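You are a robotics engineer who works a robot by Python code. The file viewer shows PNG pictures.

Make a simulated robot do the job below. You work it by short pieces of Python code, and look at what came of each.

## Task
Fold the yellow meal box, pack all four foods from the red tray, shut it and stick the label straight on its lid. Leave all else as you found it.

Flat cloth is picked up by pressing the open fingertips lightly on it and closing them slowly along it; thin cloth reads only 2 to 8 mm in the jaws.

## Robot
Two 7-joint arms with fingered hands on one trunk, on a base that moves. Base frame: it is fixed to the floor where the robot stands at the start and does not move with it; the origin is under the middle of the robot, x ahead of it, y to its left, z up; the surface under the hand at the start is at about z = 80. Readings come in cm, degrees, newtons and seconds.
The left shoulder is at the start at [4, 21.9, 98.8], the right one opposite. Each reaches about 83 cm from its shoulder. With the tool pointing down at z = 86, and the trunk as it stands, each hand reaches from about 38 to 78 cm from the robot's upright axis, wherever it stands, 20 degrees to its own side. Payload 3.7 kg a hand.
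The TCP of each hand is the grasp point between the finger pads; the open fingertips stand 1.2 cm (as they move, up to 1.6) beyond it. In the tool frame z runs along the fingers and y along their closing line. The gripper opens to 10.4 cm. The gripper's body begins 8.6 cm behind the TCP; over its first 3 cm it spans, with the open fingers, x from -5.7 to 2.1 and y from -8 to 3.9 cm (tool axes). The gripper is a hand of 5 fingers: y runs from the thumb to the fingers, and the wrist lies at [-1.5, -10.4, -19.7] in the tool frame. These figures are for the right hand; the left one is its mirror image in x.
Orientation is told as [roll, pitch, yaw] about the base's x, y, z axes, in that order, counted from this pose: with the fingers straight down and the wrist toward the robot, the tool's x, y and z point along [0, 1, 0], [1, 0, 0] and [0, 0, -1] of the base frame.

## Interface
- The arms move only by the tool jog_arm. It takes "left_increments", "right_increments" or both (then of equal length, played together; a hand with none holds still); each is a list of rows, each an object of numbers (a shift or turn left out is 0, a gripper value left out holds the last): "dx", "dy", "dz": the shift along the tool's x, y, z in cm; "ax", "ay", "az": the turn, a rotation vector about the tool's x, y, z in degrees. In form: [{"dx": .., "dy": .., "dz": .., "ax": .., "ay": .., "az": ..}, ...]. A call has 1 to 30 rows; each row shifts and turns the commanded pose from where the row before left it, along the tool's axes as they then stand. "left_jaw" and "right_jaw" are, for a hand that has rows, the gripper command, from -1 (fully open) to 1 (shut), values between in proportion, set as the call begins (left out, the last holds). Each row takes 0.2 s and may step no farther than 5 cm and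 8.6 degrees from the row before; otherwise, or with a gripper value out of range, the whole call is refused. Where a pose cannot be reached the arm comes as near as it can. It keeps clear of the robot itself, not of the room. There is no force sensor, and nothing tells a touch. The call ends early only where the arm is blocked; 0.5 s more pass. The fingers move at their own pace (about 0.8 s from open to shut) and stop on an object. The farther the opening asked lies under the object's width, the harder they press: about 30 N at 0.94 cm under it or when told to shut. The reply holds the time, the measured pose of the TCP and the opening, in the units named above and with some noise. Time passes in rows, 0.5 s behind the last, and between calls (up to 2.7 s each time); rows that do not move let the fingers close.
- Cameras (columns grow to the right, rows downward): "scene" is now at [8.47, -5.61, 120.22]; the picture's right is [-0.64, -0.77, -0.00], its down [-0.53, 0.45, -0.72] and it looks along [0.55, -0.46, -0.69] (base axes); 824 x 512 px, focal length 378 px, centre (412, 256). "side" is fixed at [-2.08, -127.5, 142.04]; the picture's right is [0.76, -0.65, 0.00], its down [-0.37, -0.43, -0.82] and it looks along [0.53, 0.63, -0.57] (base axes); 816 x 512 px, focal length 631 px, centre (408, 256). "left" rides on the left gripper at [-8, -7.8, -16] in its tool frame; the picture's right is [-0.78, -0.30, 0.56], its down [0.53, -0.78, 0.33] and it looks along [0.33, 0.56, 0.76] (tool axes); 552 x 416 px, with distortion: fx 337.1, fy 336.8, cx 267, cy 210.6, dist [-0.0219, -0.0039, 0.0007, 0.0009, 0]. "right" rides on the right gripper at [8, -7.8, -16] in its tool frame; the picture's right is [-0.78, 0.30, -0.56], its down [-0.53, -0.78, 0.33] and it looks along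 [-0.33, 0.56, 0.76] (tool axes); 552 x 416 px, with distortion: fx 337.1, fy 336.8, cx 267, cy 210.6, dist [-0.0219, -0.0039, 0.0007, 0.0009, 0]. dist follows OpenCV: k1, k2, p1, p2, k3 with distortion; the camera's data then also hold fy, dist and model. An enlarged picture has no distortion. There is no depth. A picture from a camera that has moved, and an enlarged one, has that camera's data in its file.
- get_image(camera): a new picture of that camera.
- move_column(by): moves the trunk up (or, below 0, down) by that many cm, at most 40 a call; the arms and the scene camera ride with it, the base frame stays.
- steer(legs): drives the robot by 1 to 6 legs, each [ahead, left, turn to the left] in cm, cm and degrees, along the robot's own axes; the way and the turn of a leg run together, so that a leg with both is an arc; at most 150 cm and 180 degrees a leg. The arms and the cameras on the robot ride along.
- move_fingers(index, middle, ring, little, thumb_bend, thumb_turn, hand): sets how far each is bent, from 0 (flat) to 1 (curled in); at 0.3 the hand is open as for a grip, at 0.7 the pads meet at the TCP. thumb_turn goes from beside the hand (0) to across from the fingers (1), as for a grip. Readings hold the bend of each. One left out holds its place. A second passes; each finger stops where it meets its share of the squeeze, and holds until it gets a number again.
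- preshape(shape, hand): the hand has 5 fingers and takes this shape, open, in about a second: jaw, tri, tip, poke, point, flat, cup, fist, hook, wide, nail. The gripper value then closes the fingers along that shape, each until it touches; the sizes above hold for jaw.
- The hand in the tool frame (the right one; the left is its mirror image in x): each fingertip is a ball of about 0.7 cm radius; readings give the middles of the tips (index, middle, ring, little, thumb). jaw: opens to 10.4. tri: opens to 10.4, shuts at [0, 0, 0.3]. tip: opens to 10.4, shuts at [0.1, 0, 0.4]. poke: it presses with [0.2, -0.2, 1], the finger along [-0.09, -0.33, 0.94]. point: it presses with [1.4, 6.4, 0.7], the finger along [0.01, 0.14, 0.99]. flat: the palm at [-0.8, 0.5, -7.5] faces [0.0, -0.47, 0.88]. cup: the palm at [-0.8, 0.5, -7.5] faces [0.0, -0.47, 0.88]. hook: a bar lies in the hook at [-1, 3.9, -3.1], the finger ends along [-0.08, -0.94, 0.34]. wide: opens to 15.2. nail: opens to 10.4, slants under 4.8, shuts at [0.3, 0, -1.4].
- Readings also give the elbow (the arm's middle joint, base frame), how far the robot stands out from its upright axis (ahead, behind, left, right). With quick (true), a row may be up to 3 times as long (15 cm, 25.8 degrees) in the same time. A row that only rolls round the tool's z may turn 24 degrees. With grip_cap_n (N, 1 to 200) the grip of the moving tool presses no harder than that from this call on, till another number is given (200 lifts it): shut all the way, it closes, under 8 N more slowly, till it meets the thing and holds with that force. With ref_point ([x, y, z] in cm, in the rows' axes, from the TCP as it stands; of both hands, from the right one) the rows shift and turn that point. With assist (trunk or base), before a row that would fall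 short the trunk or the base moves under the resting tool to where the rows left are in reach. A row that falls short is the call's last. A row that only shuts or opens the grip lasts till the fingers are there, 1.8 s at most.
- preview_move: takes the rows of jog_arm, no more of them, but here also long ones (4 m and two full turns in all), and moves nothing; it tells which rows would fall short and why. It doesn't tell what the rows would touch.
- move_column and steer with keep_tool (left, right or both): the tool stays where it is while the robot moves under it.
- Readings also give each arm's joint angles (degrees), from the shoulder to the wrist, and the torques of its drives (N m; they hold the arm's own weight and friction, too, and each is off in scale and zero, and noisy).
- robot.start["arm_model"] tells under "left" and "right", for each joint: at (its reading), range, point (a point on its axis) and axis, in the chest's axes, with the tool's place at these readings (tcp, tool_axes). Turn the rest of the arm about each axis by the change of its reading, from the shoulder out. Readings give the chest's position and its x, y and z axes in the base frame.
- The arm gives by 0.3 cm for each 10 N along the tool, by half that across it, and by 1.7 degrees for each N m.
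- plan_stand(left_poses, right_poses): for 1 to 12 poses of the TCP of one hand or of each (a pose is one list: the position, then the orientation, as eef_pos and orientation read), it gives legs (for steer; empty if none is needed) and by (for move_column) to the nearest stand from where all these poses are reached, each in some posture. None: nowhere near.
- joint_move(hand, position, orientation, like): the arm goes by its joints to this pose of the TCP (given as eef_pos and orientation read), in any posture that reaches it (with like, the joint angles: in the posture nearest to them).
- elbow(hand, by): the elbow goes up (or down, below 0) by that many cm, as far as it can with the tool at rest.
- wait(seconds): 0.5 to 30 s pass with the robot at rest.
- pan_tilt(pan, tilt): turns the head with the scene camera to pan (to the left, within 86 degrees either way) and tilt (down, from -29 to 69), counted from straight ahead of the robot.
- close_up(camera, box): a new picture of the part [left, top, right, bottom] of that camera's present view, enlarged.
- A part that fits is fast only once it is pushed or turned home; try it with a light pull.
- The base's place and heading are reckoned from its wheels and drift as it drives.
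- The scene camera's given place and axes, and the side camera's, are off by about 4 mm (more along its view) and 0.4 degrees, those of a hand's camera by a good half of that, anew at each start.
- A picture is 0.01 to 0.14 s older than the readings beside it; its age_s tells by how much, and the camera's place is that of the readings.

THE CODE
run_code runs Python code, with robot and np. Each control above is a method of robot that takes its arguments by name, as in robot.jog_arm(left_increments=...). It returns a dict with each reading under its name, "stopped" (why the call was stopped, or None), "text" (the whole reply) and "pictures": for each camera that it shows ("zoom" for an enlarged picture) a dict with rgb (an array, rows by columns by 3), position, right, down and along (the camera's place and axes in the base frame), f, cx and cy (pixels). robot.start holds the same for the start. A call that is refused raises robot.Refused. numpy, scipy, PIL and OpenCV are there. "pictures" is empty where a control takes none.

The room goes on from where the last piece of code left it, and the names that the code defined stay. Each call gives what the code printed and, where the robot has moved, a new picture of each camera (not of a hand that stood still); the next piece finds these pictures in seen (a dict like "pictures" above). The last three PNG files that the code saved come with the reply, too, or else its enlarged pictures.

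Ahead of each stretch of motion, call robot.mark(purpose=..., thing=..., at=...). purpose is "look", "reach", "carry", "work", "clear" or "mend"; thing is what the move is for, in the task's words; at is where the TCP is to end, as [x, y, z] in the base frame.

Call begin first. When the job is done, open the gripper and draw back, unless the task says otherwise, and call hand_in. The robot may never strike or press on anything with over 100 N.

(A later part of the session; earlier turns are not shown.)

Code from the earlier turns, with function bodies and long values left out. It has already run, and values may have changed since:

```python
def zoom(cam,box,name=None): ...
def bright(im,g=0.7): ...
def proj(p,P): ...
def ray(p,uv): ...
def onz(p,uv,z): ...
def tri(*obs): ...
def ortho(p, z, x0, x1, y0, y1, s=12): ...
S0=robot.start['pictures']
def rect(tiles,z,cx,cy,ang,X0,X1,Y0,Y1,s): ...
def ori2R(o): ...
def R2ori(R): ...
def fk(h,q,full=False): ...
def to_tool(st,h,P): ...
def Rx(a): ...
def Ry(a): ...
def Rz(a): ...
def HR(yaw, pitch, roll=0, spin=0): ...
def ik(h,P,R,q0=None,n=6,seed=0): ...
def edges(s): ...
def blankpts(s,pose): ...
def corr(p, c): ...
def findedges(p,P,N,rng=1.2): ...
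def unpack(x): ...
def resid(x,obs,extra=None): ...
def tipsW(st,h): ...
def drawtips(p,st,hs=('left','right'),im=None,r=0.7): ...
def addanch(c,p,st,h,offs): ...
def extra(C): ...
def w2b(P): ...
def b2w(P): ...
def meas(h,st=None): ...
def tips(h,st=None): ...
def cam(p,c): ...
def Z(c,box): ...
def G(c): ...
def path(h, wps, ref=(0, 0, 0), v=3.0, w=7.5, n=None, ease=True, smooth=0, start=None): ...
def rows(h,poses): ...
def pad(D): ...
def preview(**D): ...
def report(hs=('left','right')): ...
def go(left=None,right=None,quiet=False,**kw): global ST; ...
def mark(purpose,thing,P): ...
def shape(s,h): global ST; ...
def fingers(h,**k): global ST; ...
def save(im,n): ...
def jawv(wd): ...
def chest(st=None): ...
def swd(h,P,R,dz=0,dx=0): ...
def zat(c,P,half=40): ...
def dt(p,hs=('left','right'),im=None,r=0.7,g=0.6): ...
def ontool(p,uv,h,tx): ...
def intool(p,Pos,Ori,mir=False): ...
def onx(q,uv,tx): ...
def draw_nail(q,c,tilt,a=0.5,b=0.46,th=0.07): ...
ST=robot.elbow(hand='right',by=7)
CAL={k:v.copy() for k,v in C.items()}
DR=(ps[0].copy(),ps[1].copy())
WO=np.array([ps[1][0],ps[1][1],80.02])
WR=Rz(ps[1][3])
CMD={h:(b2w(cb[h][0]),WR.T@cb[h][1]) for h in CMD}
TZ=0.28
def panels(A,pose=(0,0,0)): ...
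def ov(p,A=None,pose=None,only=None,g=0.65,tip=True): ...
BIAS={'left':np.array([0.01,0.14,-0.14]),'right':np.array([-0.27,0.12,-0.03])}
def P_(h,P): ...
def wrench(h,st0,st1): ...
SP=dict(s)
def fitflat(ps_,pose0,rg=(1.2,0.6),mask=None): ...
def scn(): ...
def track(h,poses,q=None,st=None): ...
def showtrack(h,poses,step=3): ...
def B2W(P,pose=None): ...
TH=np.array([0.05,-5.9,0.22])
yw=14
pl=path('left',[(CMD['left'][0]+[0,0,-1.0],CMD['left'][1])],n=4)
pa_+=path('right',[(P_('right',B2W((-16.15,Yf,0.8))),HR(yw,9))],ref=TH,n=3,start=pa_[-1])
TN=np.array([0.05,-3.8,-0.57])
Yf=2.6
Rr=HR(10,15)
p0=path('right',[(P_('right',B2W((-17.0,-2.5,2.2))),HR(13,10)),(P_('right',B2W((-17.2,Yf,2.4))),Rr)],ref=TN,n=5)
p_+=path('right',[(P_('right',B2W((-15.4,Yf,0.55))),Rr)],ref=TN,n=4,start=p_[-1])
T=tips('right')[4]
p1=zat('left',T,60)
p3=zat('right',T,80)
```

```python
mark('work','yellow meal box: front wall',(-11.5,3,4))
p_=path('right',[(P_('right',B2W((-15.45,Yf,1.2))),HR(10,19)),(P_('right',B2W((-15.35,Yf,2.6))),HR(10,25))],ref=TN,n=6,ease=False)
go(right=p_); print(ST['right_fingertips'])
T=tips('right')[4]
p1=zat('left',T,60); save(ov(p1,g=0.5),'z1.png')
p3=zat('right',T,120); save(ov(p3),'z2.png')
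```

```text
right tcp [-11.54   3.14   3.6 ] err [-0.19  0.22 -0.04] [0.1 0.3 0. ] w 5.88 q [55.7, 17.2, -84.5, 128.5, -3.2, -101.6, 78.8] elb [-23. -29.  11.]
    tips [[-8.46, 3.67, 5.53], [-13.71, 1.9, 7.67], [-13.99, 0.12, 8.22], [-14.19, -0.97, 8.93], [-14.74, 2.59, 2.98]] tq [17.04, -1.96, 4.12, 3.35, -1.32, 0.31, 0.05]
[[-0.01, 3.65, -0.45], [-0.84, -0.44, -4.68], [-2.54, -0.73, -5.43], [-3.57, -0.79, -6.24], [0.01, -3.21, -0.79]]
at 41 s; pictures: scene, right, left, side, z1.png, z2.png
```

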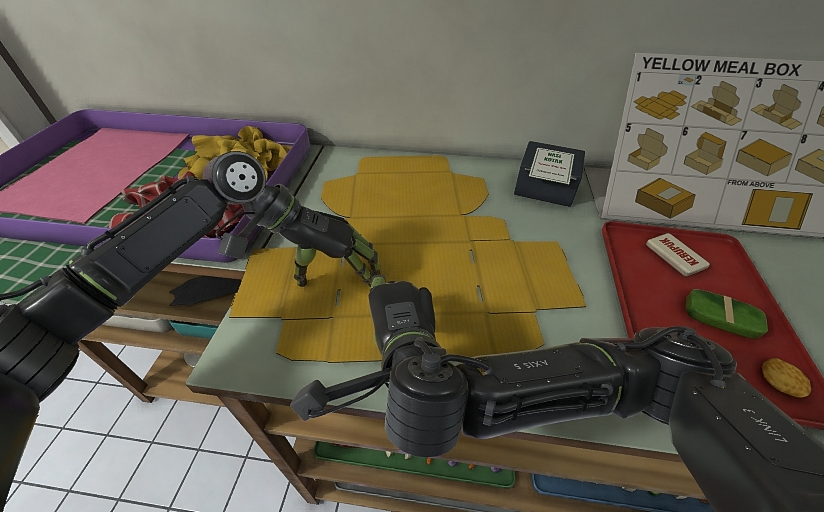

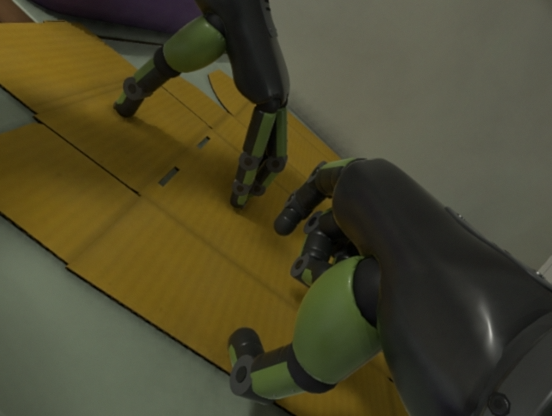

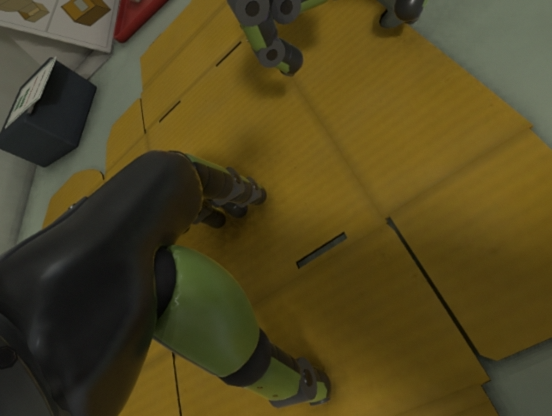

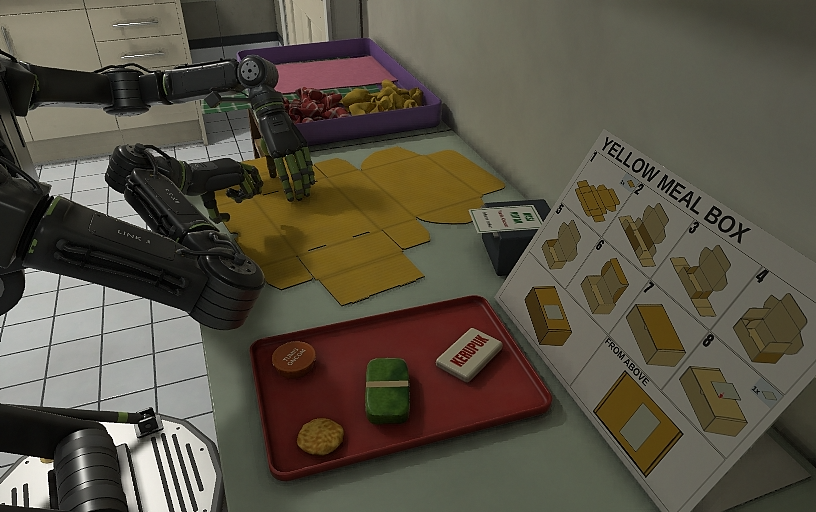

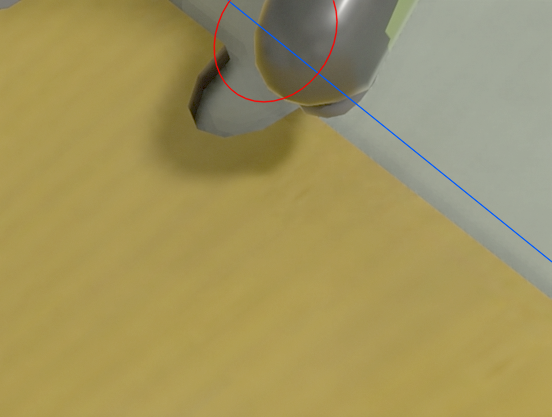

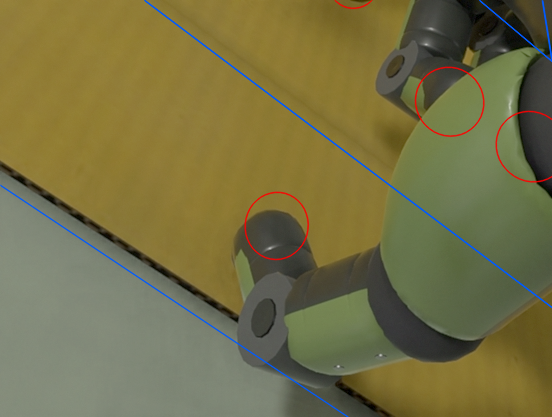

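```python
BP=fitflat(scn(),[0.8,0,1.2],mask=lambda P:P[0]>-8.5); fitflat([Z('side',[280,140,520,320])],BP,mask=lambda P:P[0]>-8.5)
def edgeoffs(ps_):
    P,N,T=blankpts(SP,np.array([BP[0],BP[1],TZ,BP[2]]))
    for c,p in ps_:
        o=findedges(p,P,N,1.0); out={}
        for i,uv in o:
            e=i//7; out.setdefault(e,[]).append((onz(p,uv,TZ)-P[i])@N[i])
        print(c,p['position'].round(0),{(tuple(P[e*7+3,:2].round(0).astype(int).tolist())):round(float(np.median(v)),2) for e,v in out.items()})
ps_=[('scene',Z('scene',[265,310,400,380])),('side',Z('side',[235,240,345,310])),('right',Z('right',[0,130,260,380])),('left',Z('left',[330,0,552,200]))]
edgeoffs(ps_)
save(ov(ps_[2][1]),'z1.png');save(ov(ps_[1][1]),'z2.png'); save(ov(Z('left',[200,150,480,416])),'z3.png')
```

```text
fit [0.73 0.01 1.68] 107 0.010000000000000002
fit [0.75 0.02 1.69] 92 0.010000000000000002
scene [-42.  -0.  49.] {(-15, 6): -0.0, (-11, 19): -0.01, (-8, 24): 0.01, (-15, 15): -0.01}
side [ -34. -101.   62.] {(-15, -7): -0.07, (-10, -20): 0.03, (-6, -25): -0.04, (-14, -16): -0.07}
right [-26.   9.  15.] {(-15, 6): -0.12, (-15, 15): -0.13}
left [-10.  20.  17.] {(-15, 6): -0.08}
at 47 s; pictures: z1.png, z2.png, z3.png
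```

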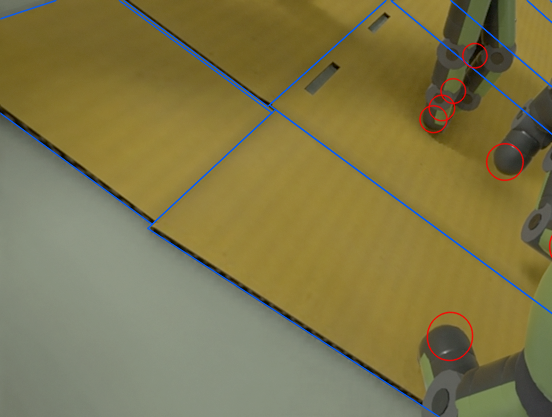

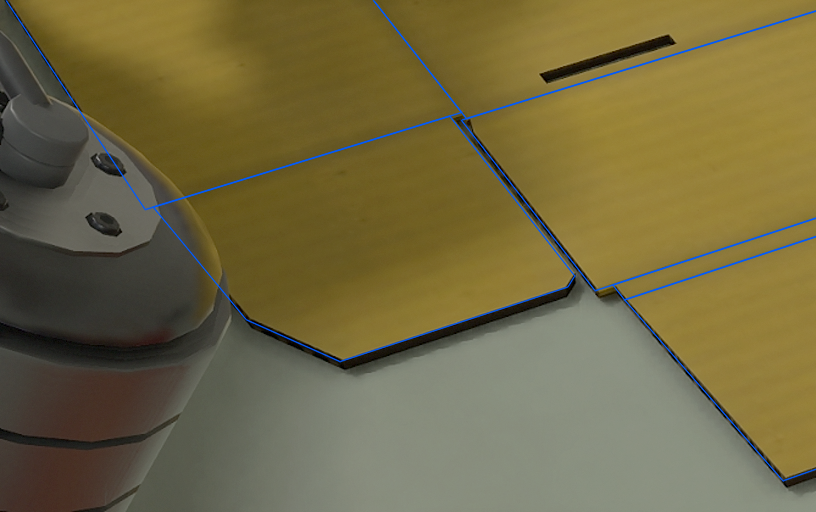

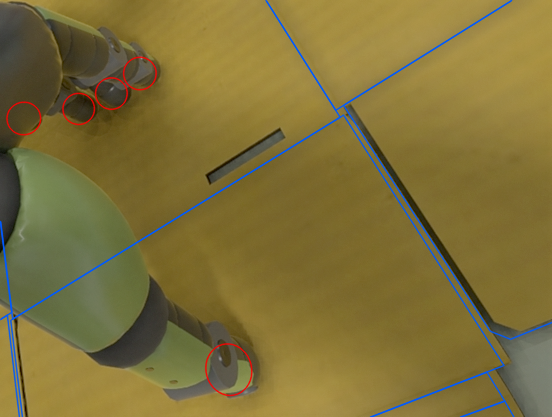

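```python
Yf=2.8; BIAS['right']=np.array([-0.15,0.15,0.0]); Rr=HR(5,5)
p0=path('right',[(P_('right',B2W((-17.6,Yf,2.0))),Rr)],ref=TH,n=4)
p_=path('right',[(P_('right',B2W((-17.3,Yf,0.45))),Rr)],ref=TH,n=3,start=p0[-1])
p_+=path('right',[(P_('right',B2W((-15.7,Yf,0.42))),Rr)],ref=TH,n=4,start=p_[-1])
print([(p+r@TH).round(1) for p,r in p0],[(p+r@np.array([0,5.8,.3])).round(1) for p,r in p_[-1:]])
mark('mend','yellow meal box: front wall',p_[-1][0])
go(right=p0+p_,right_jaw=-1); print(ST['right_fingertips']); report(('left',))
T=tips('right')[4]
p1=zat('left',T,60); save(ov(p1,g=0.5),'z1.png')
p3=zat('right',T,80); save(ov(p3),'z2.png')
```

```text
[array([-16.6,   2.1,   1.1]), array([-16.7,   2.1,   1.5]), array([-16.8,   2.1,   1.8]), array([-16.8,   2.1,   2. ])] [array([-3.3,  3.2,  1.4])]
right tcp [-9.33  2.69  1.16] err [-0.27  0.03  0.01] [ 0.1  0.2 -0.1] w 10.14 q [55.6, 13.7, -72.0, 115.8, 19.1, -102.8, 73.3] elb [-22. -28.  11.]
    tips [[-3.69, 3.08, 1.34], [-10.08, 1.78, 5.79], [-10.28, 0.05, 6.51], [-10.32, -0.99, 7.31], [-15.66, 2.11, 0.55]] tq [19.3, -2.15, 4.51, 1.82, -1.73, 0.27, 0.01]
[[-0.1, 5.64, 0.29], [-0.84, -0.44, -4.68], [-2.54, -0.73, -5.43], [-3.57, -0.79, -6.24], [-0.04, -6.39, 0.08]]
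left tcp [-1.14 11.88  1.19] err [ 0.29 -0.14  1.41] [-1.6 -1.   0.8] w 9.52 q [62.0, 35.9, -57.6, 81.9, 95.0, -75.7, -53.0] elb [-24.  39.  16.]
    tips [[-1.65, 6.07, 1.1], [0.07, 5.96, 1.01], [1.66, 5.96, 1.46], [3.2, 6.26, 3.35], [-1.24, 17.71, 0.96]] tq [3.39, 1.23, -1.53, 1.05, -0.91, -1.87, 0.03]
at 53 s; pictures: scene, right, side, z1.png, z2.png
```

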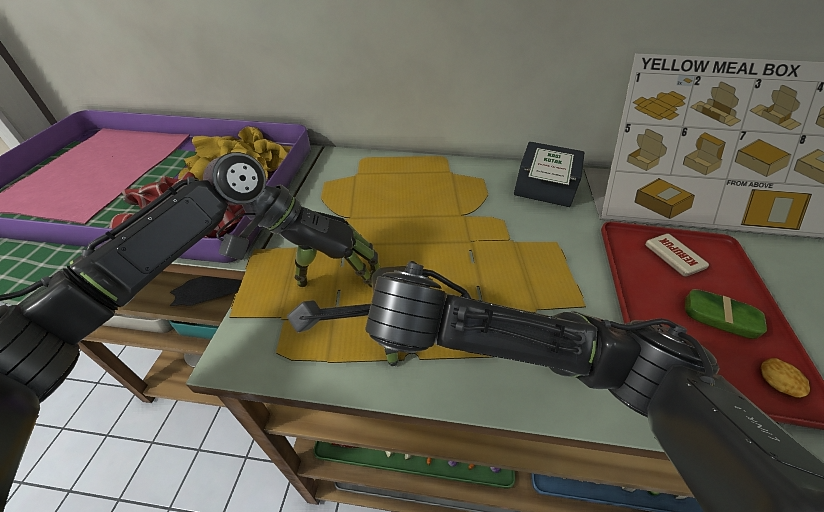

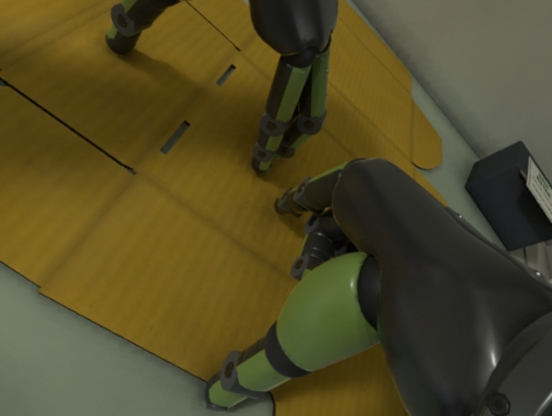

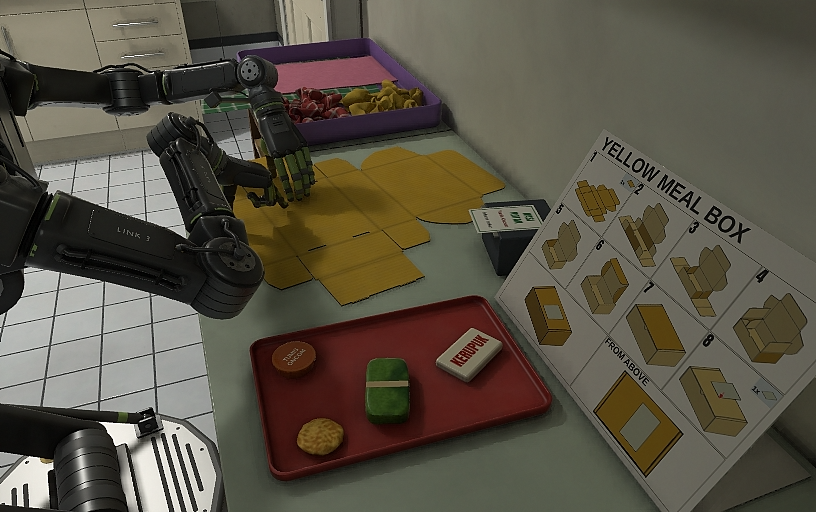

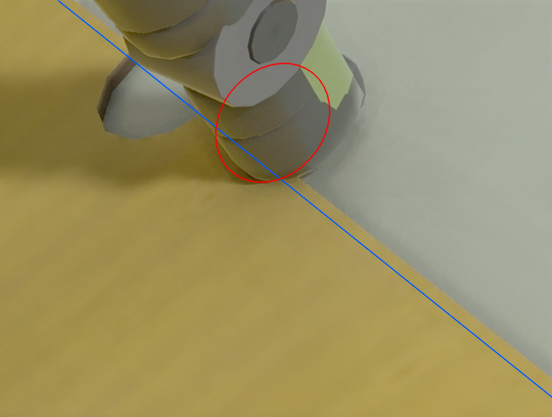

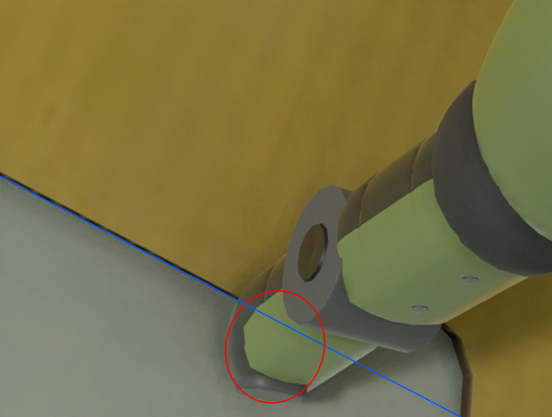

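```python
mark('work','yellow meal box: front wall',(-10,2.7,3.5))
p_=path('right',[(P_('right',B2W((-15.5,Yf,0.5))),HR(5,12)),(P_('right',B2W((-15.45,Yf,1.0))),HR(5,28))],ref=TH,n=6,ease=False)
print([round(swd('right',*p),1) for p in p_])
go(right=p_); print(ST['right_fingertips']); report(('left',))
T=tips('right')[4]
p1=zat('left',T,60); save(ov(p1,g=0.5),'z1.png')
p3=zat('right',T,100); save(ov(p3),'z2.png')
p2=Z('side',[235,240,345,310]); save(ov(p2),'z3.png')
```

```text
[np.float64(35.1), np.float64(34.3), np.float64(33.5), np.float64(32.8), np.float64(32.1), np.float64(31.6)]
right tcp [-9.65  2.71  4.18] err [-0.09  0.11  0.22] [ 0.2 -0.1  0.1] w 9.69 q [55.8, 15.7, -84.9, 125.3, -7.6, -103.8, 80.5] elb [-23. -29.  10.]
    tips [[-4.47, 3.16, 6.6], [-12.15, 1.63, 8.1], [-12.61, -0.12, 8.62], [-12.95, -1.19, 9.3], [-14.69, 2.3, 1.28]] tq [16.21, -1.83, 4.05, 3.43, -1.38, 0.3, 0.05]
[[0.0, 5.72, 0.31], [-0.84, -0.44, -4.68], [-2.54, -0.73, -5.43], [-3.57, -0.79, -6.24], [0.03, -5.83, 0.18]]
left tcp [-1.07 11.86  1.19] err [ 0.36 -0.15  1.41] [-1.6 -1.   0.7] w 9.58 q [62.1, 35.9, -57.6, 81.9, 95.0, -75.8, -53.0] elb [-24.  39.  16.]
    tips [[-1.6, 6.05, 1.1], [0.13, 5.94, 1.01], [1.72, 5.94, 1.46], [3.25, 6.23, 3.35], [-1.21, 17.66, 0.93]] tq [3.19, 1.15, -1.6, 1.06, -0.81, -1.92, -0.02]
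at 58 s; pictures: scene, right, side, z1.png, z2.png, z3.png
```

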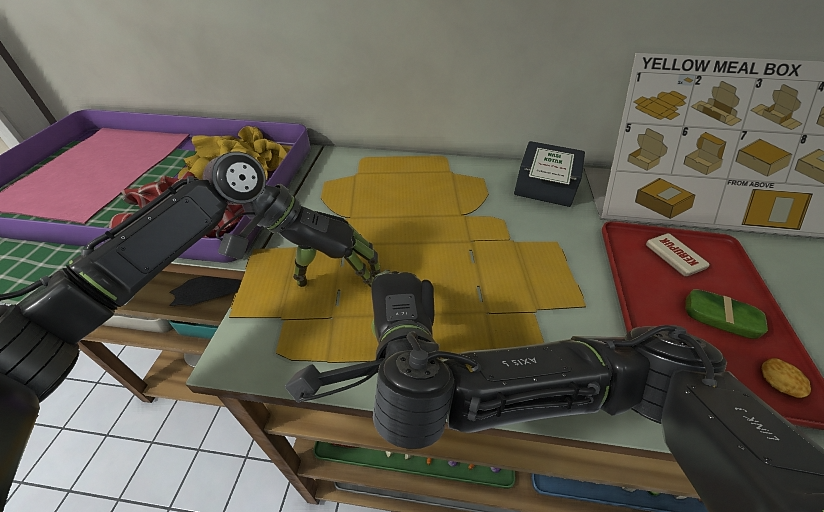

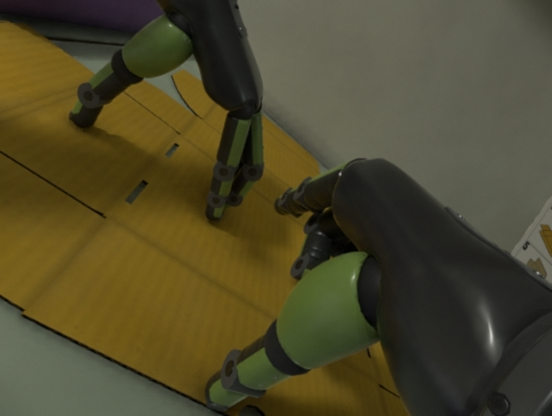

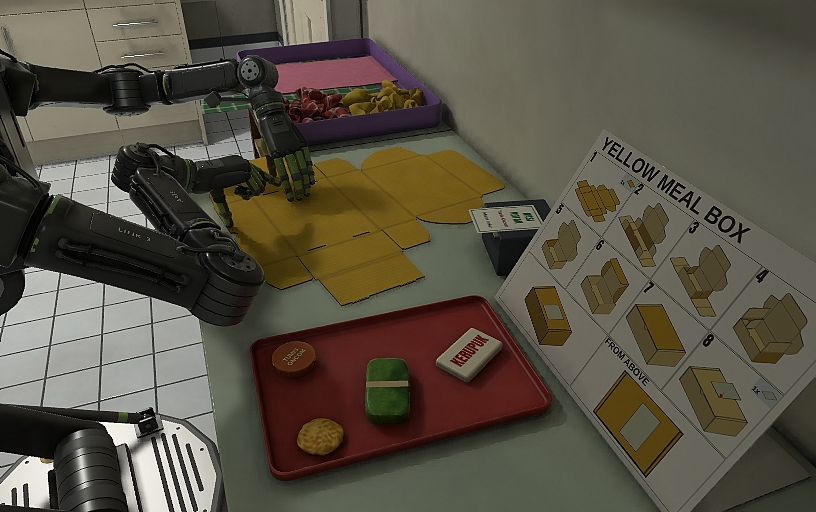

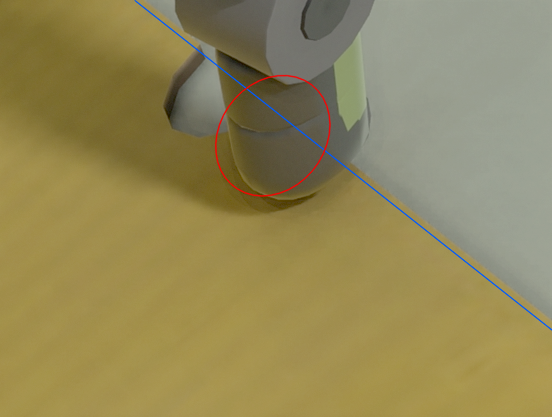

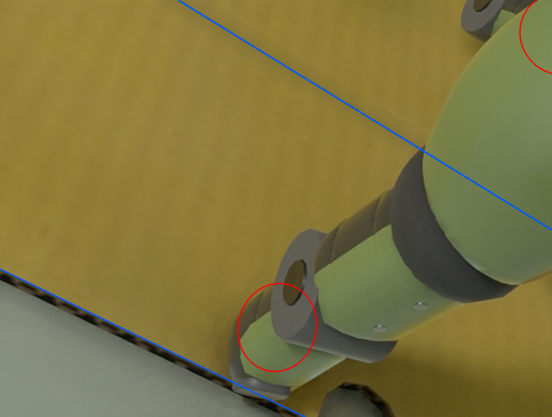

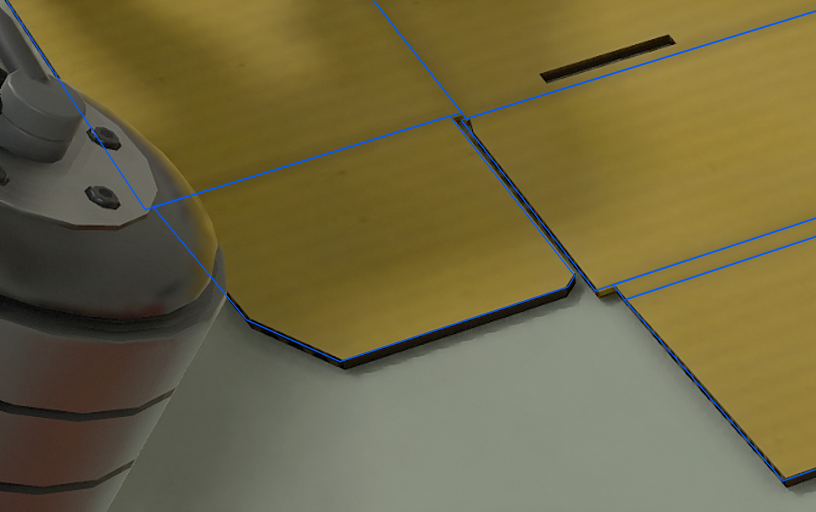

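```python
BP=fitflat(scn(),BP,mask=lambda P:P[0]>-8.5)
pS=cam(S0['scene'],'scene'); 
def st0(P): # start-frame correction for start pictures
    return P
pe=Z('scene',[170,250,380,420]); save(ov(pe),'z1.png')
pf=Z('scene',[600,210,824,470]); save(ov(pf),'z2.png')
pg=Z('side',[170,300,400,512]); save(ov(pg),'z3.png')
```

```text
fit [0.72 0.01 1.68] 107 0.012
at 63 s; pictures: z1.png, z2.png, z3.png
```

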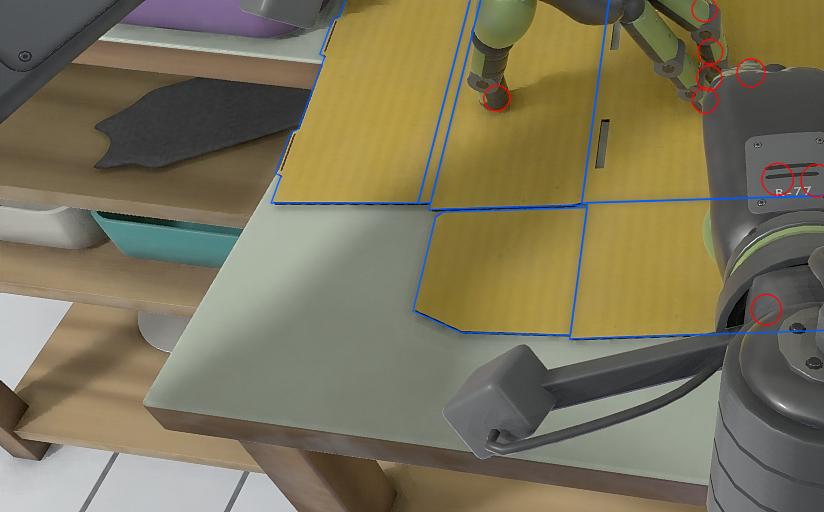

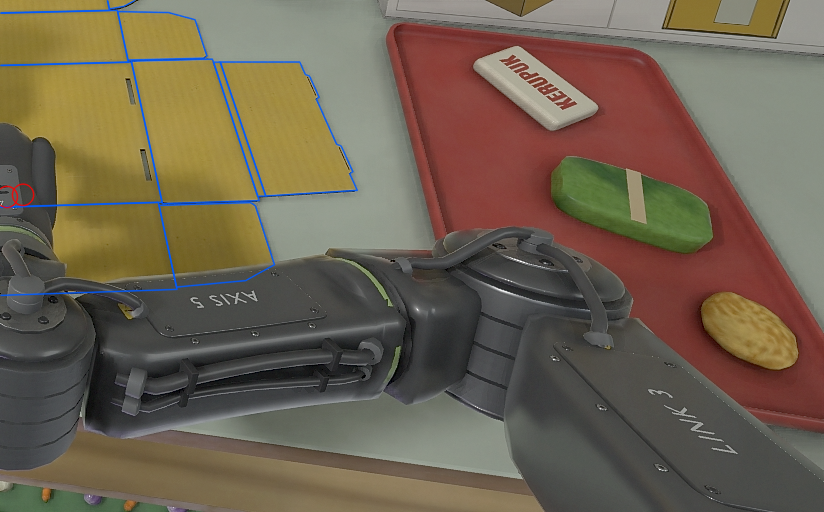

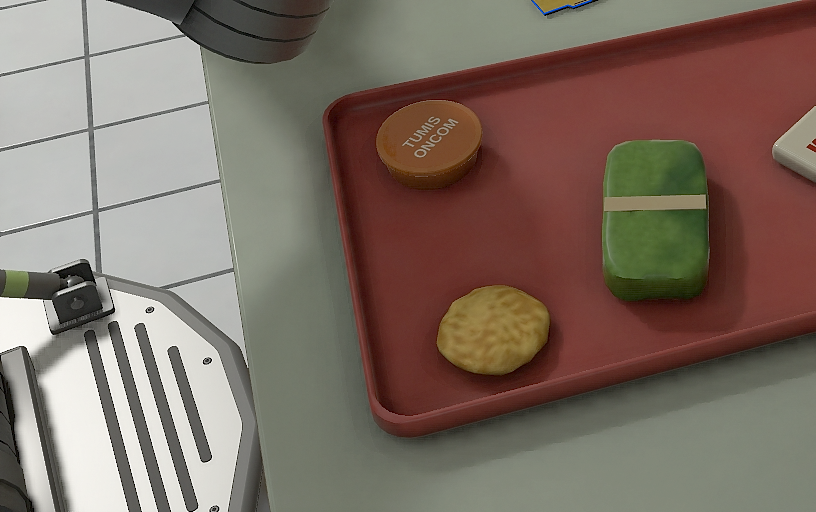

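```python
E=[onz(pe,uv,0) for uv in [(143,405),(440,446),(705,485)]]+[onz(pf,uv,0) for uv in [(200,441),(520,479)]]+[onz(pg,uv,0) for uv in [(200,50),(233,270),(269,505)]]
E=np.array(E); print(E.round(2)); k,b=np.polyfit(E[:,1],E[:,0],1); ta=-np.degrees(np.arctan(k)); print(k,b,ta,(E[:,0]-k*E[:,1]-b).round(2))
Rt=Rz(ta); toT=lambda P:Rt.T@np.array(P)
print('edge',[toT(e).round(2) for e in E[[0,4,7]]],'left',[toT(onz(pe,uv,0)).round(2) for uv in [(143,405),(272,180)]])
print('tray',[toT(onz(pf,uv,1.8)).round(1) for uv in [(388,40),(430,210),(650,52)]],[toT(onz(pg,uv,1.8)).round(1) for uv in [(324,115),(372,405),(600,38)]])
print('box',toT([BP[0],BP[1],0]))
r=robot.wait(seconds=0.5) if False else None
print(ST['robot x, y, heading'])
```

```text
[[-18.59  30.54   0.  ]
 [-20.6   16.62   0.  ]
 [-22.41   4.78   0.  ]
 [-25.4  -12.29   0.  ]
 [-27.79 -31.53   0.  ]
 [-26.24 -21.24   0.  ]
 [-29.03 -40.15   0.  ]
 [-31.17 -54.8    0.  ]]
0.1477143621112446 -23.156504098300445 -8.402647163874194 [ 0.06  0.1   0.04 -0.42  0.02  0.06  0.06  0.09]
edge [array([-22.85,  27.5 ,   0.  ]), array([-22.88, -35.25,   0.  ]), array([-22.82, -58.77,   0.  ])] left [array([-22.85,  27.5 ,   0.  ]), array([-10.19,  27.66,   0.  ])]
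tray [array([ 15.8, -34.7,   1.8]), array([ -4.2, -33.8,   1.8]), array([ 17.5, -58.9,   1.8])] [array([-16.6, -35.6,   1.8]), array([-17.5, -56.4,   1.8]), array([  0.4, -34.6,   1.8])]
box [0.71495881 0.11186656 0.        ]
[-0.78, -24.55, -12.0]
at 63 s; pictures: none, as the robot has not moved
```

```python
tgt=Rt@np.array([-18.1,2.5,0]); dA=ta-BP[2]
rb=b2w([ST['robot x, y, heading'][0],ST['robot x, y, heading'][1],80]); hd=ST['robot x, y, heading'][2]-DR[1][3]
rn=Rz(dA)@(rb-[BP[0],BP[1],0])+tgt; d=(Rz(-hd)@(rn-rb))[:2]; phi=np.radians(dA)
V=np.array([[np.sin(phi)/phi,-(1-np.cos(phi))/phi],[(1-np.cos(phi))/phi,np.sin(phi)/phi]]); al=np.linalg.solve(V,d); print(rb,rn,al,dA,w2b(rn))
TN=np.array([0.07,-3.55,-0.92])
pr=path('right',[(P_('right',B2W((-15.0,1.5,4.2))),HR(8,28)),(P_('right',B2W((-16.2,-4,4.5))),HR(22,26))],ref=TN,n=6,smooth=1)
pl=path('left',[(CMD['left'][0]+[0,0,0.6],CMD['left'][1])],n=3)
print([round(swd('right',*p),1) for p in pr]); preview(left=pl,right=pr)
```

```text
[-5.25461049e+01  3.29632272e-01 -2.00000000e-02] [-6.99314655e+01  1.47588457e+01 -2.00000000e-02] [-18.69511629  12.73828462] -10.078763679628256 [-14.90355522  -6.91542739  80.        ]
[np.float64(30.6), np.float64(29.1), np.float64(27.5), np.float64(26.2), np.float64(25.3), np.float64(24.8)]
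6 every row is in reach
left fingertips at the last pose, as now bent (base frame): [[49.9, -28.9, 80.2], [51.6, -29.4, 80.1], [53.2, -29.8, 80.5], [54.7, -29.8, 82.4], [52.9, -17.7, 80.4]]
right fingertips at the last pose, as now bent (base frame): [[43.3, -35.3, 87.6], [35.9, -37.5, 89.4], [35.6, -39.2, 90.0], [35.4, -40.4, 90.6], [32.9, -37.2, 82.5]]
at 66 s; pictures: scene, side
```

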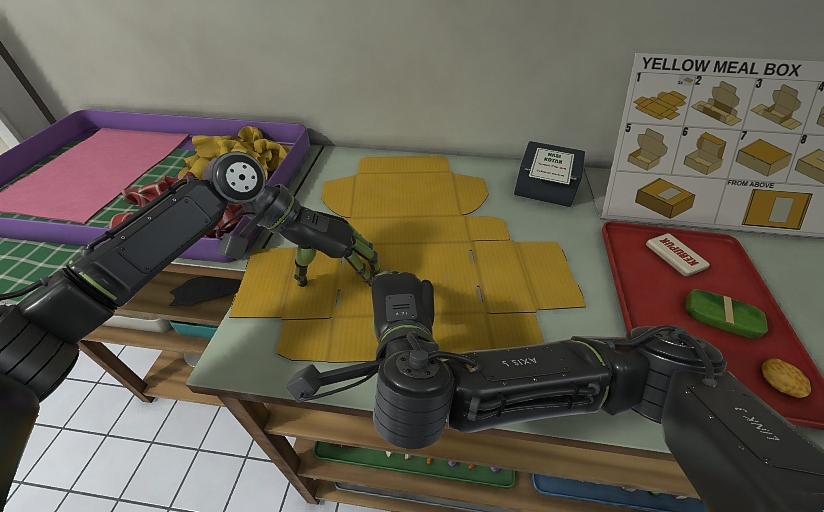

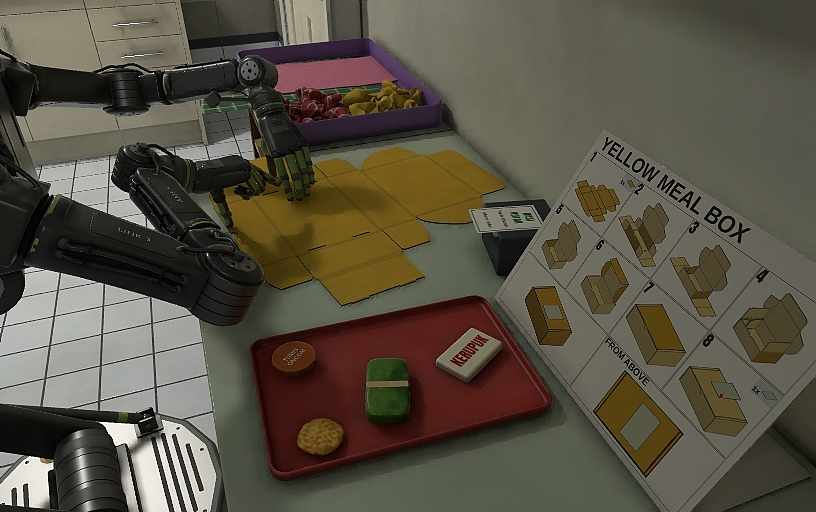

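```python
mark('clear','yellow meal box',pr[-1][0])
go(pl,pr)
cb={h:(Rz(-hd)@(CMD[h][0]-rb),Rz(-hd)@CMD[h][1]) for h in CMD}   # commanded poses in robot frame
mark('carry','yellow meal box: slide its front over the table edge',Rz(dA)@(CMD['left'][0]-[BP[0],BP[1],0])+tgt)
ST=robot.steer(legs=[[float(al[0]),float(al[1]),float(dA)]]); print(ST['text'])
```

```text
left tcp [-1.02 11.8   1.16] err [ 0.41 -0.21  0.78] [-1.4 -0.6  0.6] w 9.44 q [62.2, 35.6, -57.6, 81.6, 95.1, -76.2, -53.0] elb [-24.  39.  16.]
    tips [[-1.56, 5.99, 1.06], [0.17, 5.88, 0.95], [1.76, 5.87, 1.39], [3.31, 6.16, 3.27], [-1.07, 17.52, 0.89]] tq [7.58, 1.26, 0.9, 1.53, -0.45, -1.24, 0.1]
right tcp [-12.05  -3.27   5.32] err [-0.21  0.06  0.09] [-0.2 -0.1 -0.1] w 9.96 q [58.1, 38.7, -82.7, 140.2, 3.3, -81.9, 73.9] elb [-26. -40.  14.]
    tips [[-7.16, -1.29, 7.55], [-14.01, -4.95, 9.34], [-13.93, -6.75, 9.89], [-13.92, -7.85, 10.59], [-16.91, -5.28, 2.52]] tq [15.25, -0.1, 4.23, 3.57, -1.3, 0.24, -0.02]
clock: 71.4
left_eef_pos: [36.7, -15.33, 81.25]
left_orientation: [0.6, -1.7, -111.3]
left_gripper_width: 9.79
left_shape: jaw
left_bend: [0.3, 0.32, 0.3, 0.3, 0.34, 0.97]
left_fingertips: [[-0.6, 5.8, 0.24], [0.83, 5.64, 0.4], [2.72, 5.96, -0.06], [4.29, 5.74, -1.93], [-0.02, -5.89, 0.2]]
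left_joint angles: [62.0, 35.7, -57.6, 81.7, 95.5, -76.4, -53.4]
left_joint torques: [8.06, 2.51, 1.79, 0.95, -1.14, -0.36, 0.1]
left_elbow: [25.43, 18.28, 96.31]
right_eef_pos: [21.24, -25.28, 85.31]
right_orientation: [-0.2, -26.0, 0.5]
right_gripper_width: 9.96
right_shape: nail
right_bend: [0.31, 0.93, 0.95, 0.96, 0.32, 0.97]
right_fingertips: [[0.0, 5.72, 0.31], [-0.84, -0.44, -4.68], [-2.54, -0.73, -5.43], [-3.57, -0.79, -6.24], [-0.04, -5.95, 0.21]]
right_joint angles: [57.9, 38.7, -82.7, 140.2, 3.2, -81.8, 74.0]
right_joint torques: [15.54, 0.14, 4.23, 3.22, -1.24, 0.33, -0.01]
right_elbow: [-5.67, -54.82, 94.32]
trunk travel left (down, up): [-31.5, 15.7]
robot x, y, heading: [-15.03, -7.72, -21.7]
stands out: [57.4, 39.2, 47.0, 46.7]
chest position: [-15.19, -7.69, 107.71]
chest axes: [[0.9289, -0.3704, -0.0001], [0.3704, 0.9289, -0.0003], [0.0002, 0.0002, 1.0]]
head pan, tilt: [-0.1, 45.9]
at 72 s; pictures: scene, right, left, side
```

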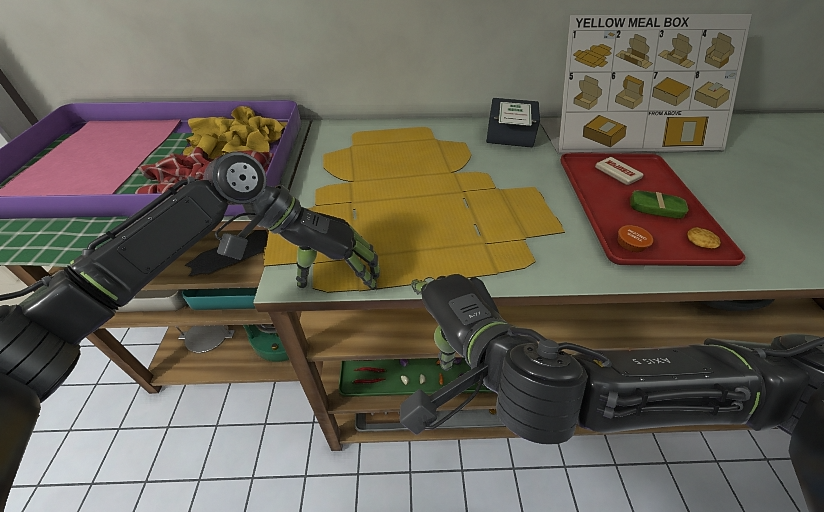

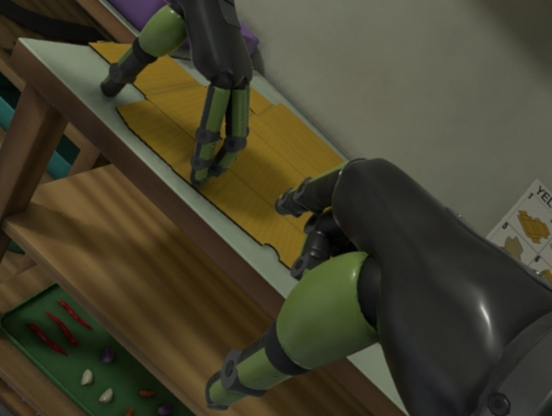

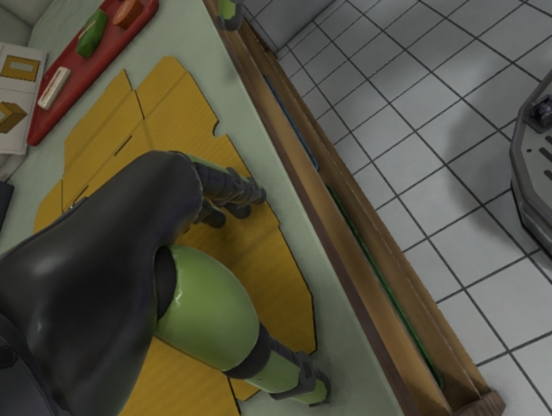

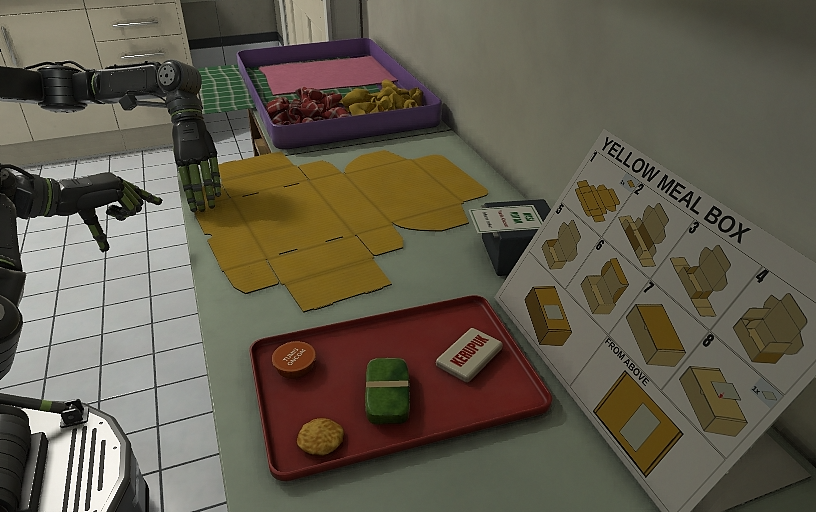

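```python
rb=b2w([*ST['robot x, y, heading'][:2],80]); hd=ST['robot x, y, heading'][2]-DR[1][3]
for h in CMD: CMD[h]=(Rz(hd)@cb[h][0]+rb,Rz(hd)@cb[h][1])
report()
pq=Z('side',[200,140,520,320]); pr_=Z('scene',[255,120,575,310])
c1=np.mean([onz(pr_,uv,TZ) for uv in [(258,240)]],0)
save(ov(pq),'z1.png'); save(ov(pr_),'z2.png')
pe=Z('scene',[240,215,420,327]); pf=Z('scene',[590,215,824,360]); save(np.vstack([bright(pe['rgb']),bright(pf['rgb'])]),'z3.png')
```

```text
left tcp [-17.69  16.91   1.23] err [-0.15  0.06  0.85] [-1.8 -0.3 -0. ] w 9.79 q [62.0, 35.7, -57.6, 81.7, 95.5, -76.4, -53.4] elb [-35.  48.  16.]
    tips [[-19.26, 11.29, 1.16], [-17.82, 11.2, 1.01], [-16.01, 10.58, 1.5], [-14.44, 10.59, 3.37], [-16.72, 22.71, 0.86]] tq [8.06, 2.51, 1.79, 0.95, -1.14, -0.36, 0.1]
right tcp [-30.83   4.05   5.29] err [-0.44  0.57  0.06] [-0.2 -0.  -0.3] w 9.96 q [57.9, 38.7, -82.7, 140.2, 3.2, -81.8, 74.0] elb [-51. -30.  14.]
    tips [[-25.67, 5.16, 7.52], [-33.05, 2.73, 9.31], [-33.27, 0.95, 9.86], [-33.46, -0.14, 10.56], [-35.96, 2.91, 2.49]] tq [15.54, 0.14, 4.23, 3.22, -1.24, 0.33, -0.01]
at 72 s; pictures: z1.png, z2.png, z3.png
```

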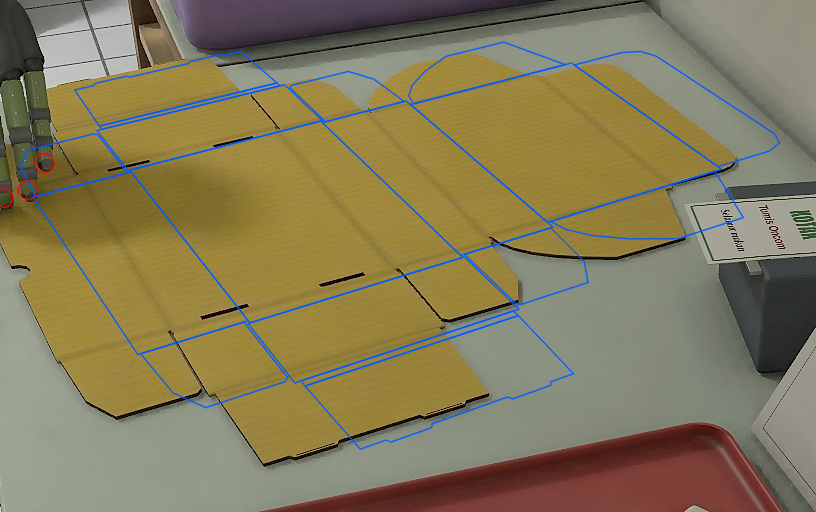

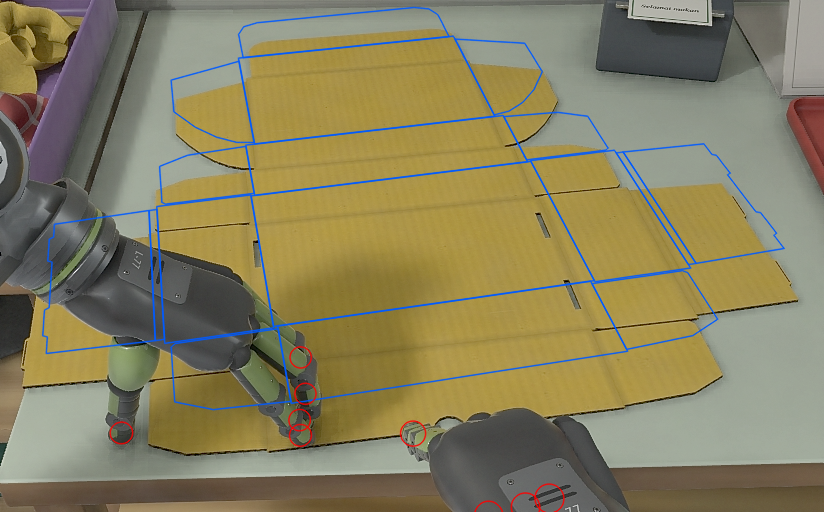

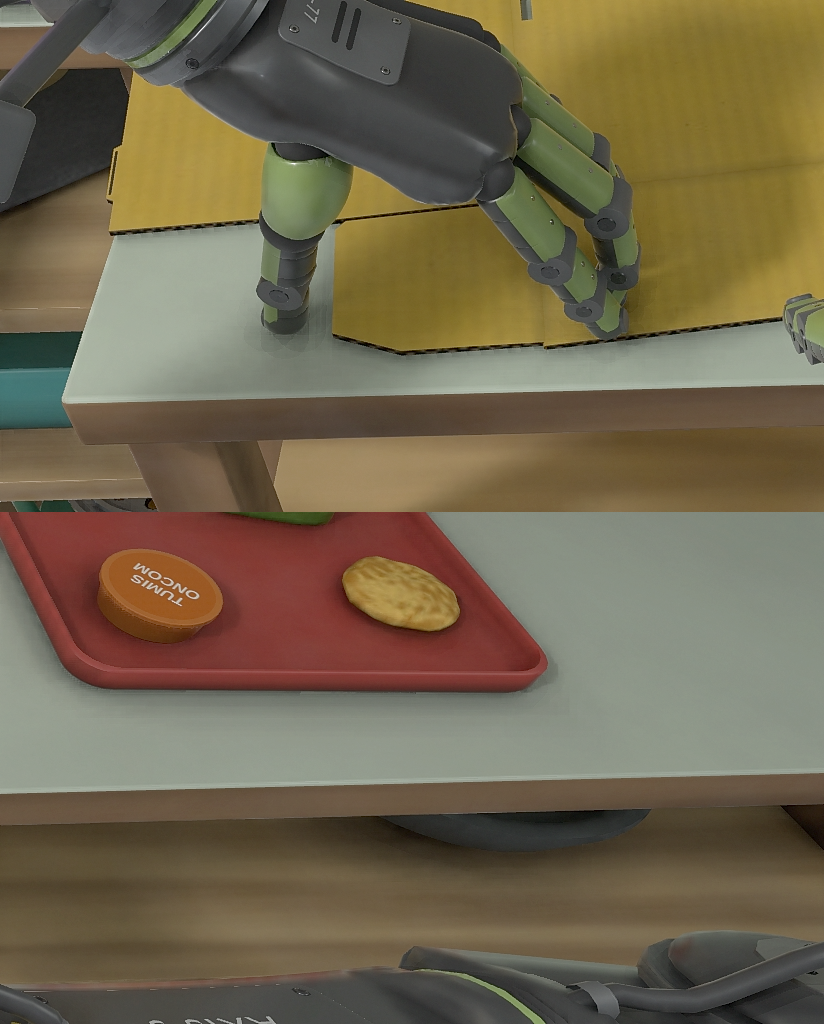

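```python
def init2(p,a,b,A,B):
    a=onz(p,a,TZ);b=onz(p,b,TZ);A=np.array(A);B=np.array(B)
    an=np.degrees(np.arctan2(*(b-a)[1::-1])-np.arctan2(*(B-A)[1::-1])); an=(an+180)%360-180
    return [*(a[:2]-Rz(an)[:2,:2]@A),an]
Bs=fitflat([pr_],init2(pr_,(22,385),(798,299),(-7.6,28.4),(-7.6,-28.4)))
Bd=fitflat([pq],init2(pq,(264,463),(218,62),(-7.6,-28.4),(7.6,28.4)))
E=np.array([onz(pe,uv,0) for uv in [(62,402),(400,395),(815,385)]]+[onz(pf,(u,v-512),0) for u,v in [(5,793),(400,783),(815,773)]])
k,b=np.polyfit(E[:,1],E[:,0],1); ta=-np.degrees(np.arctan(k)); print(ta,(E[:,0]-k*E[:,1]-b).round(2))
Rt=Rz(ta); print((Rt.T@E[0]).round(2))
# side camera: old W(side) -> present W
Ms_R=Rz(Bs[2]-Bd[2]); Ms_t=np.array([Bs[0],Bs[1],0])-Ms_R@np.array([Bd[0],Bd[1],0])
# new frame: table-aligned, table edge at X=-5.1, table left edge at Y=25.0
e0=Rt.T@E[0]; on=Rt@np.array([np.mean((E@Rt)[:,0])+5.1,e0[1]-25.0,0])
SIDE_R=Rt.T@Ms_R@Rz(-DR[0][3]); SIDE_t=Rt.T@(Ms_R@(-Rz(-DR[0][3])@DR[0][:3]+[0,0,DR[1][2]-WO[2]])+Ms_t-on)
CMD={h:(Rt.T@(CMD[h][0]-on),Rt.T@CMD[h][1]) for h in CMD}
BP=np.r_[(Rt.T@(np.array([Bs[0],Bs[1],0])-on))[:2],Bs[2]-ta]
WO=w2b(on); WR=WR@Rt
def cam(p,c):
    q=corr(p,CAL[c])
    if c=='side': R=SIDE_R; q['position']=R@q['position']+SIDE_t
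    else: R=WR.T; q['position']=b2w(q['position'])
    for k in ('right','down','along'): q[k]=R@q[k]
    return q
print(BP,WO,chest()[0]); report()
save(ov(Z('side',[200,140,520,320])),'z1.png'); save(ov(Z('scene',[255,120,575,310])),'z2.png')
```

```text
fit [-3.81  1.14 -1.21] 145 0.042
fit [-3.58  1.12 -1.12] 138 0.010000000000000002
-8.482582880285618 [ 0.04 -0.02 -0.04  0.01  0.02 -0.01]
[-23.02  27.52   0.  ]
[14.02487803 -1.95362994  7.27064036] [ 34.62484178 -26.91634645  80.02      ] [-53.38814968   0.93612697  27.69      ]
left tcp [-2.03 11.59  1.23] err [-0.16  0.04  0.85] [-1.7 -0.6 -0. ] w 9.79 q [62.0, 35.7, -57.6, 81.7, 95.5, -76.4, -53.4] elb [-24.  39.  16.]
    tips [[-2.75, 5.8, 1.16], [-1.32, 5.93, 1.01], [0.56, 5.58, 1.5], [2.12, 5.83, 3.37], [-1.93, 17.47, 0.86]] tq [8.06, 2.51, 1.79, 0.95, -1.14, -0.36, 0.1]
right tcp [-13.13  -3.06   5.29] err [-0.52  0.5   0.06] [-0.2 -0.1 -0.3] w 9.96 q [57.9, 38.7, -82.7, 140.2, 3.2, -81.8, 74.0] elb [-28. -40.  14.]
    tips [[-8.19, -1.21, 7.52], [-15.13, -4.7, 9.31], [-15.09, -6.49, 9.86], [-15.11, -7.6, 10.56], [-18.04, -4.95, 2.49]] tq [15.54, 0.14, 4.23, 3.22, -1.24, 0.33, -0.01]
at 72 s; pictures: z1.png, z2.png
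```

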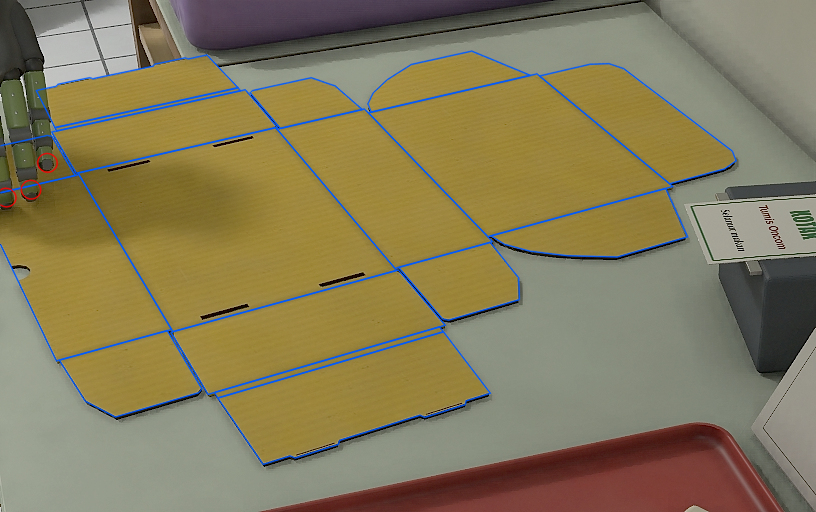

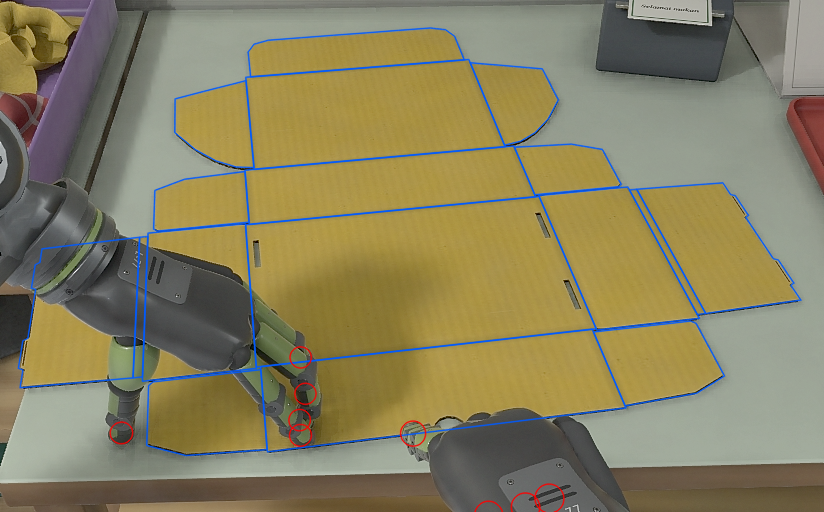

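```python
pa=Z('scene',[130,90,360,233]); pb=Z('side',[225,25,455,169])
save(ov(pa),'z1.png'); save(ov(pb),'z2.png')
```

```text
at 72 s; pictures: z1.png, z2.png
```

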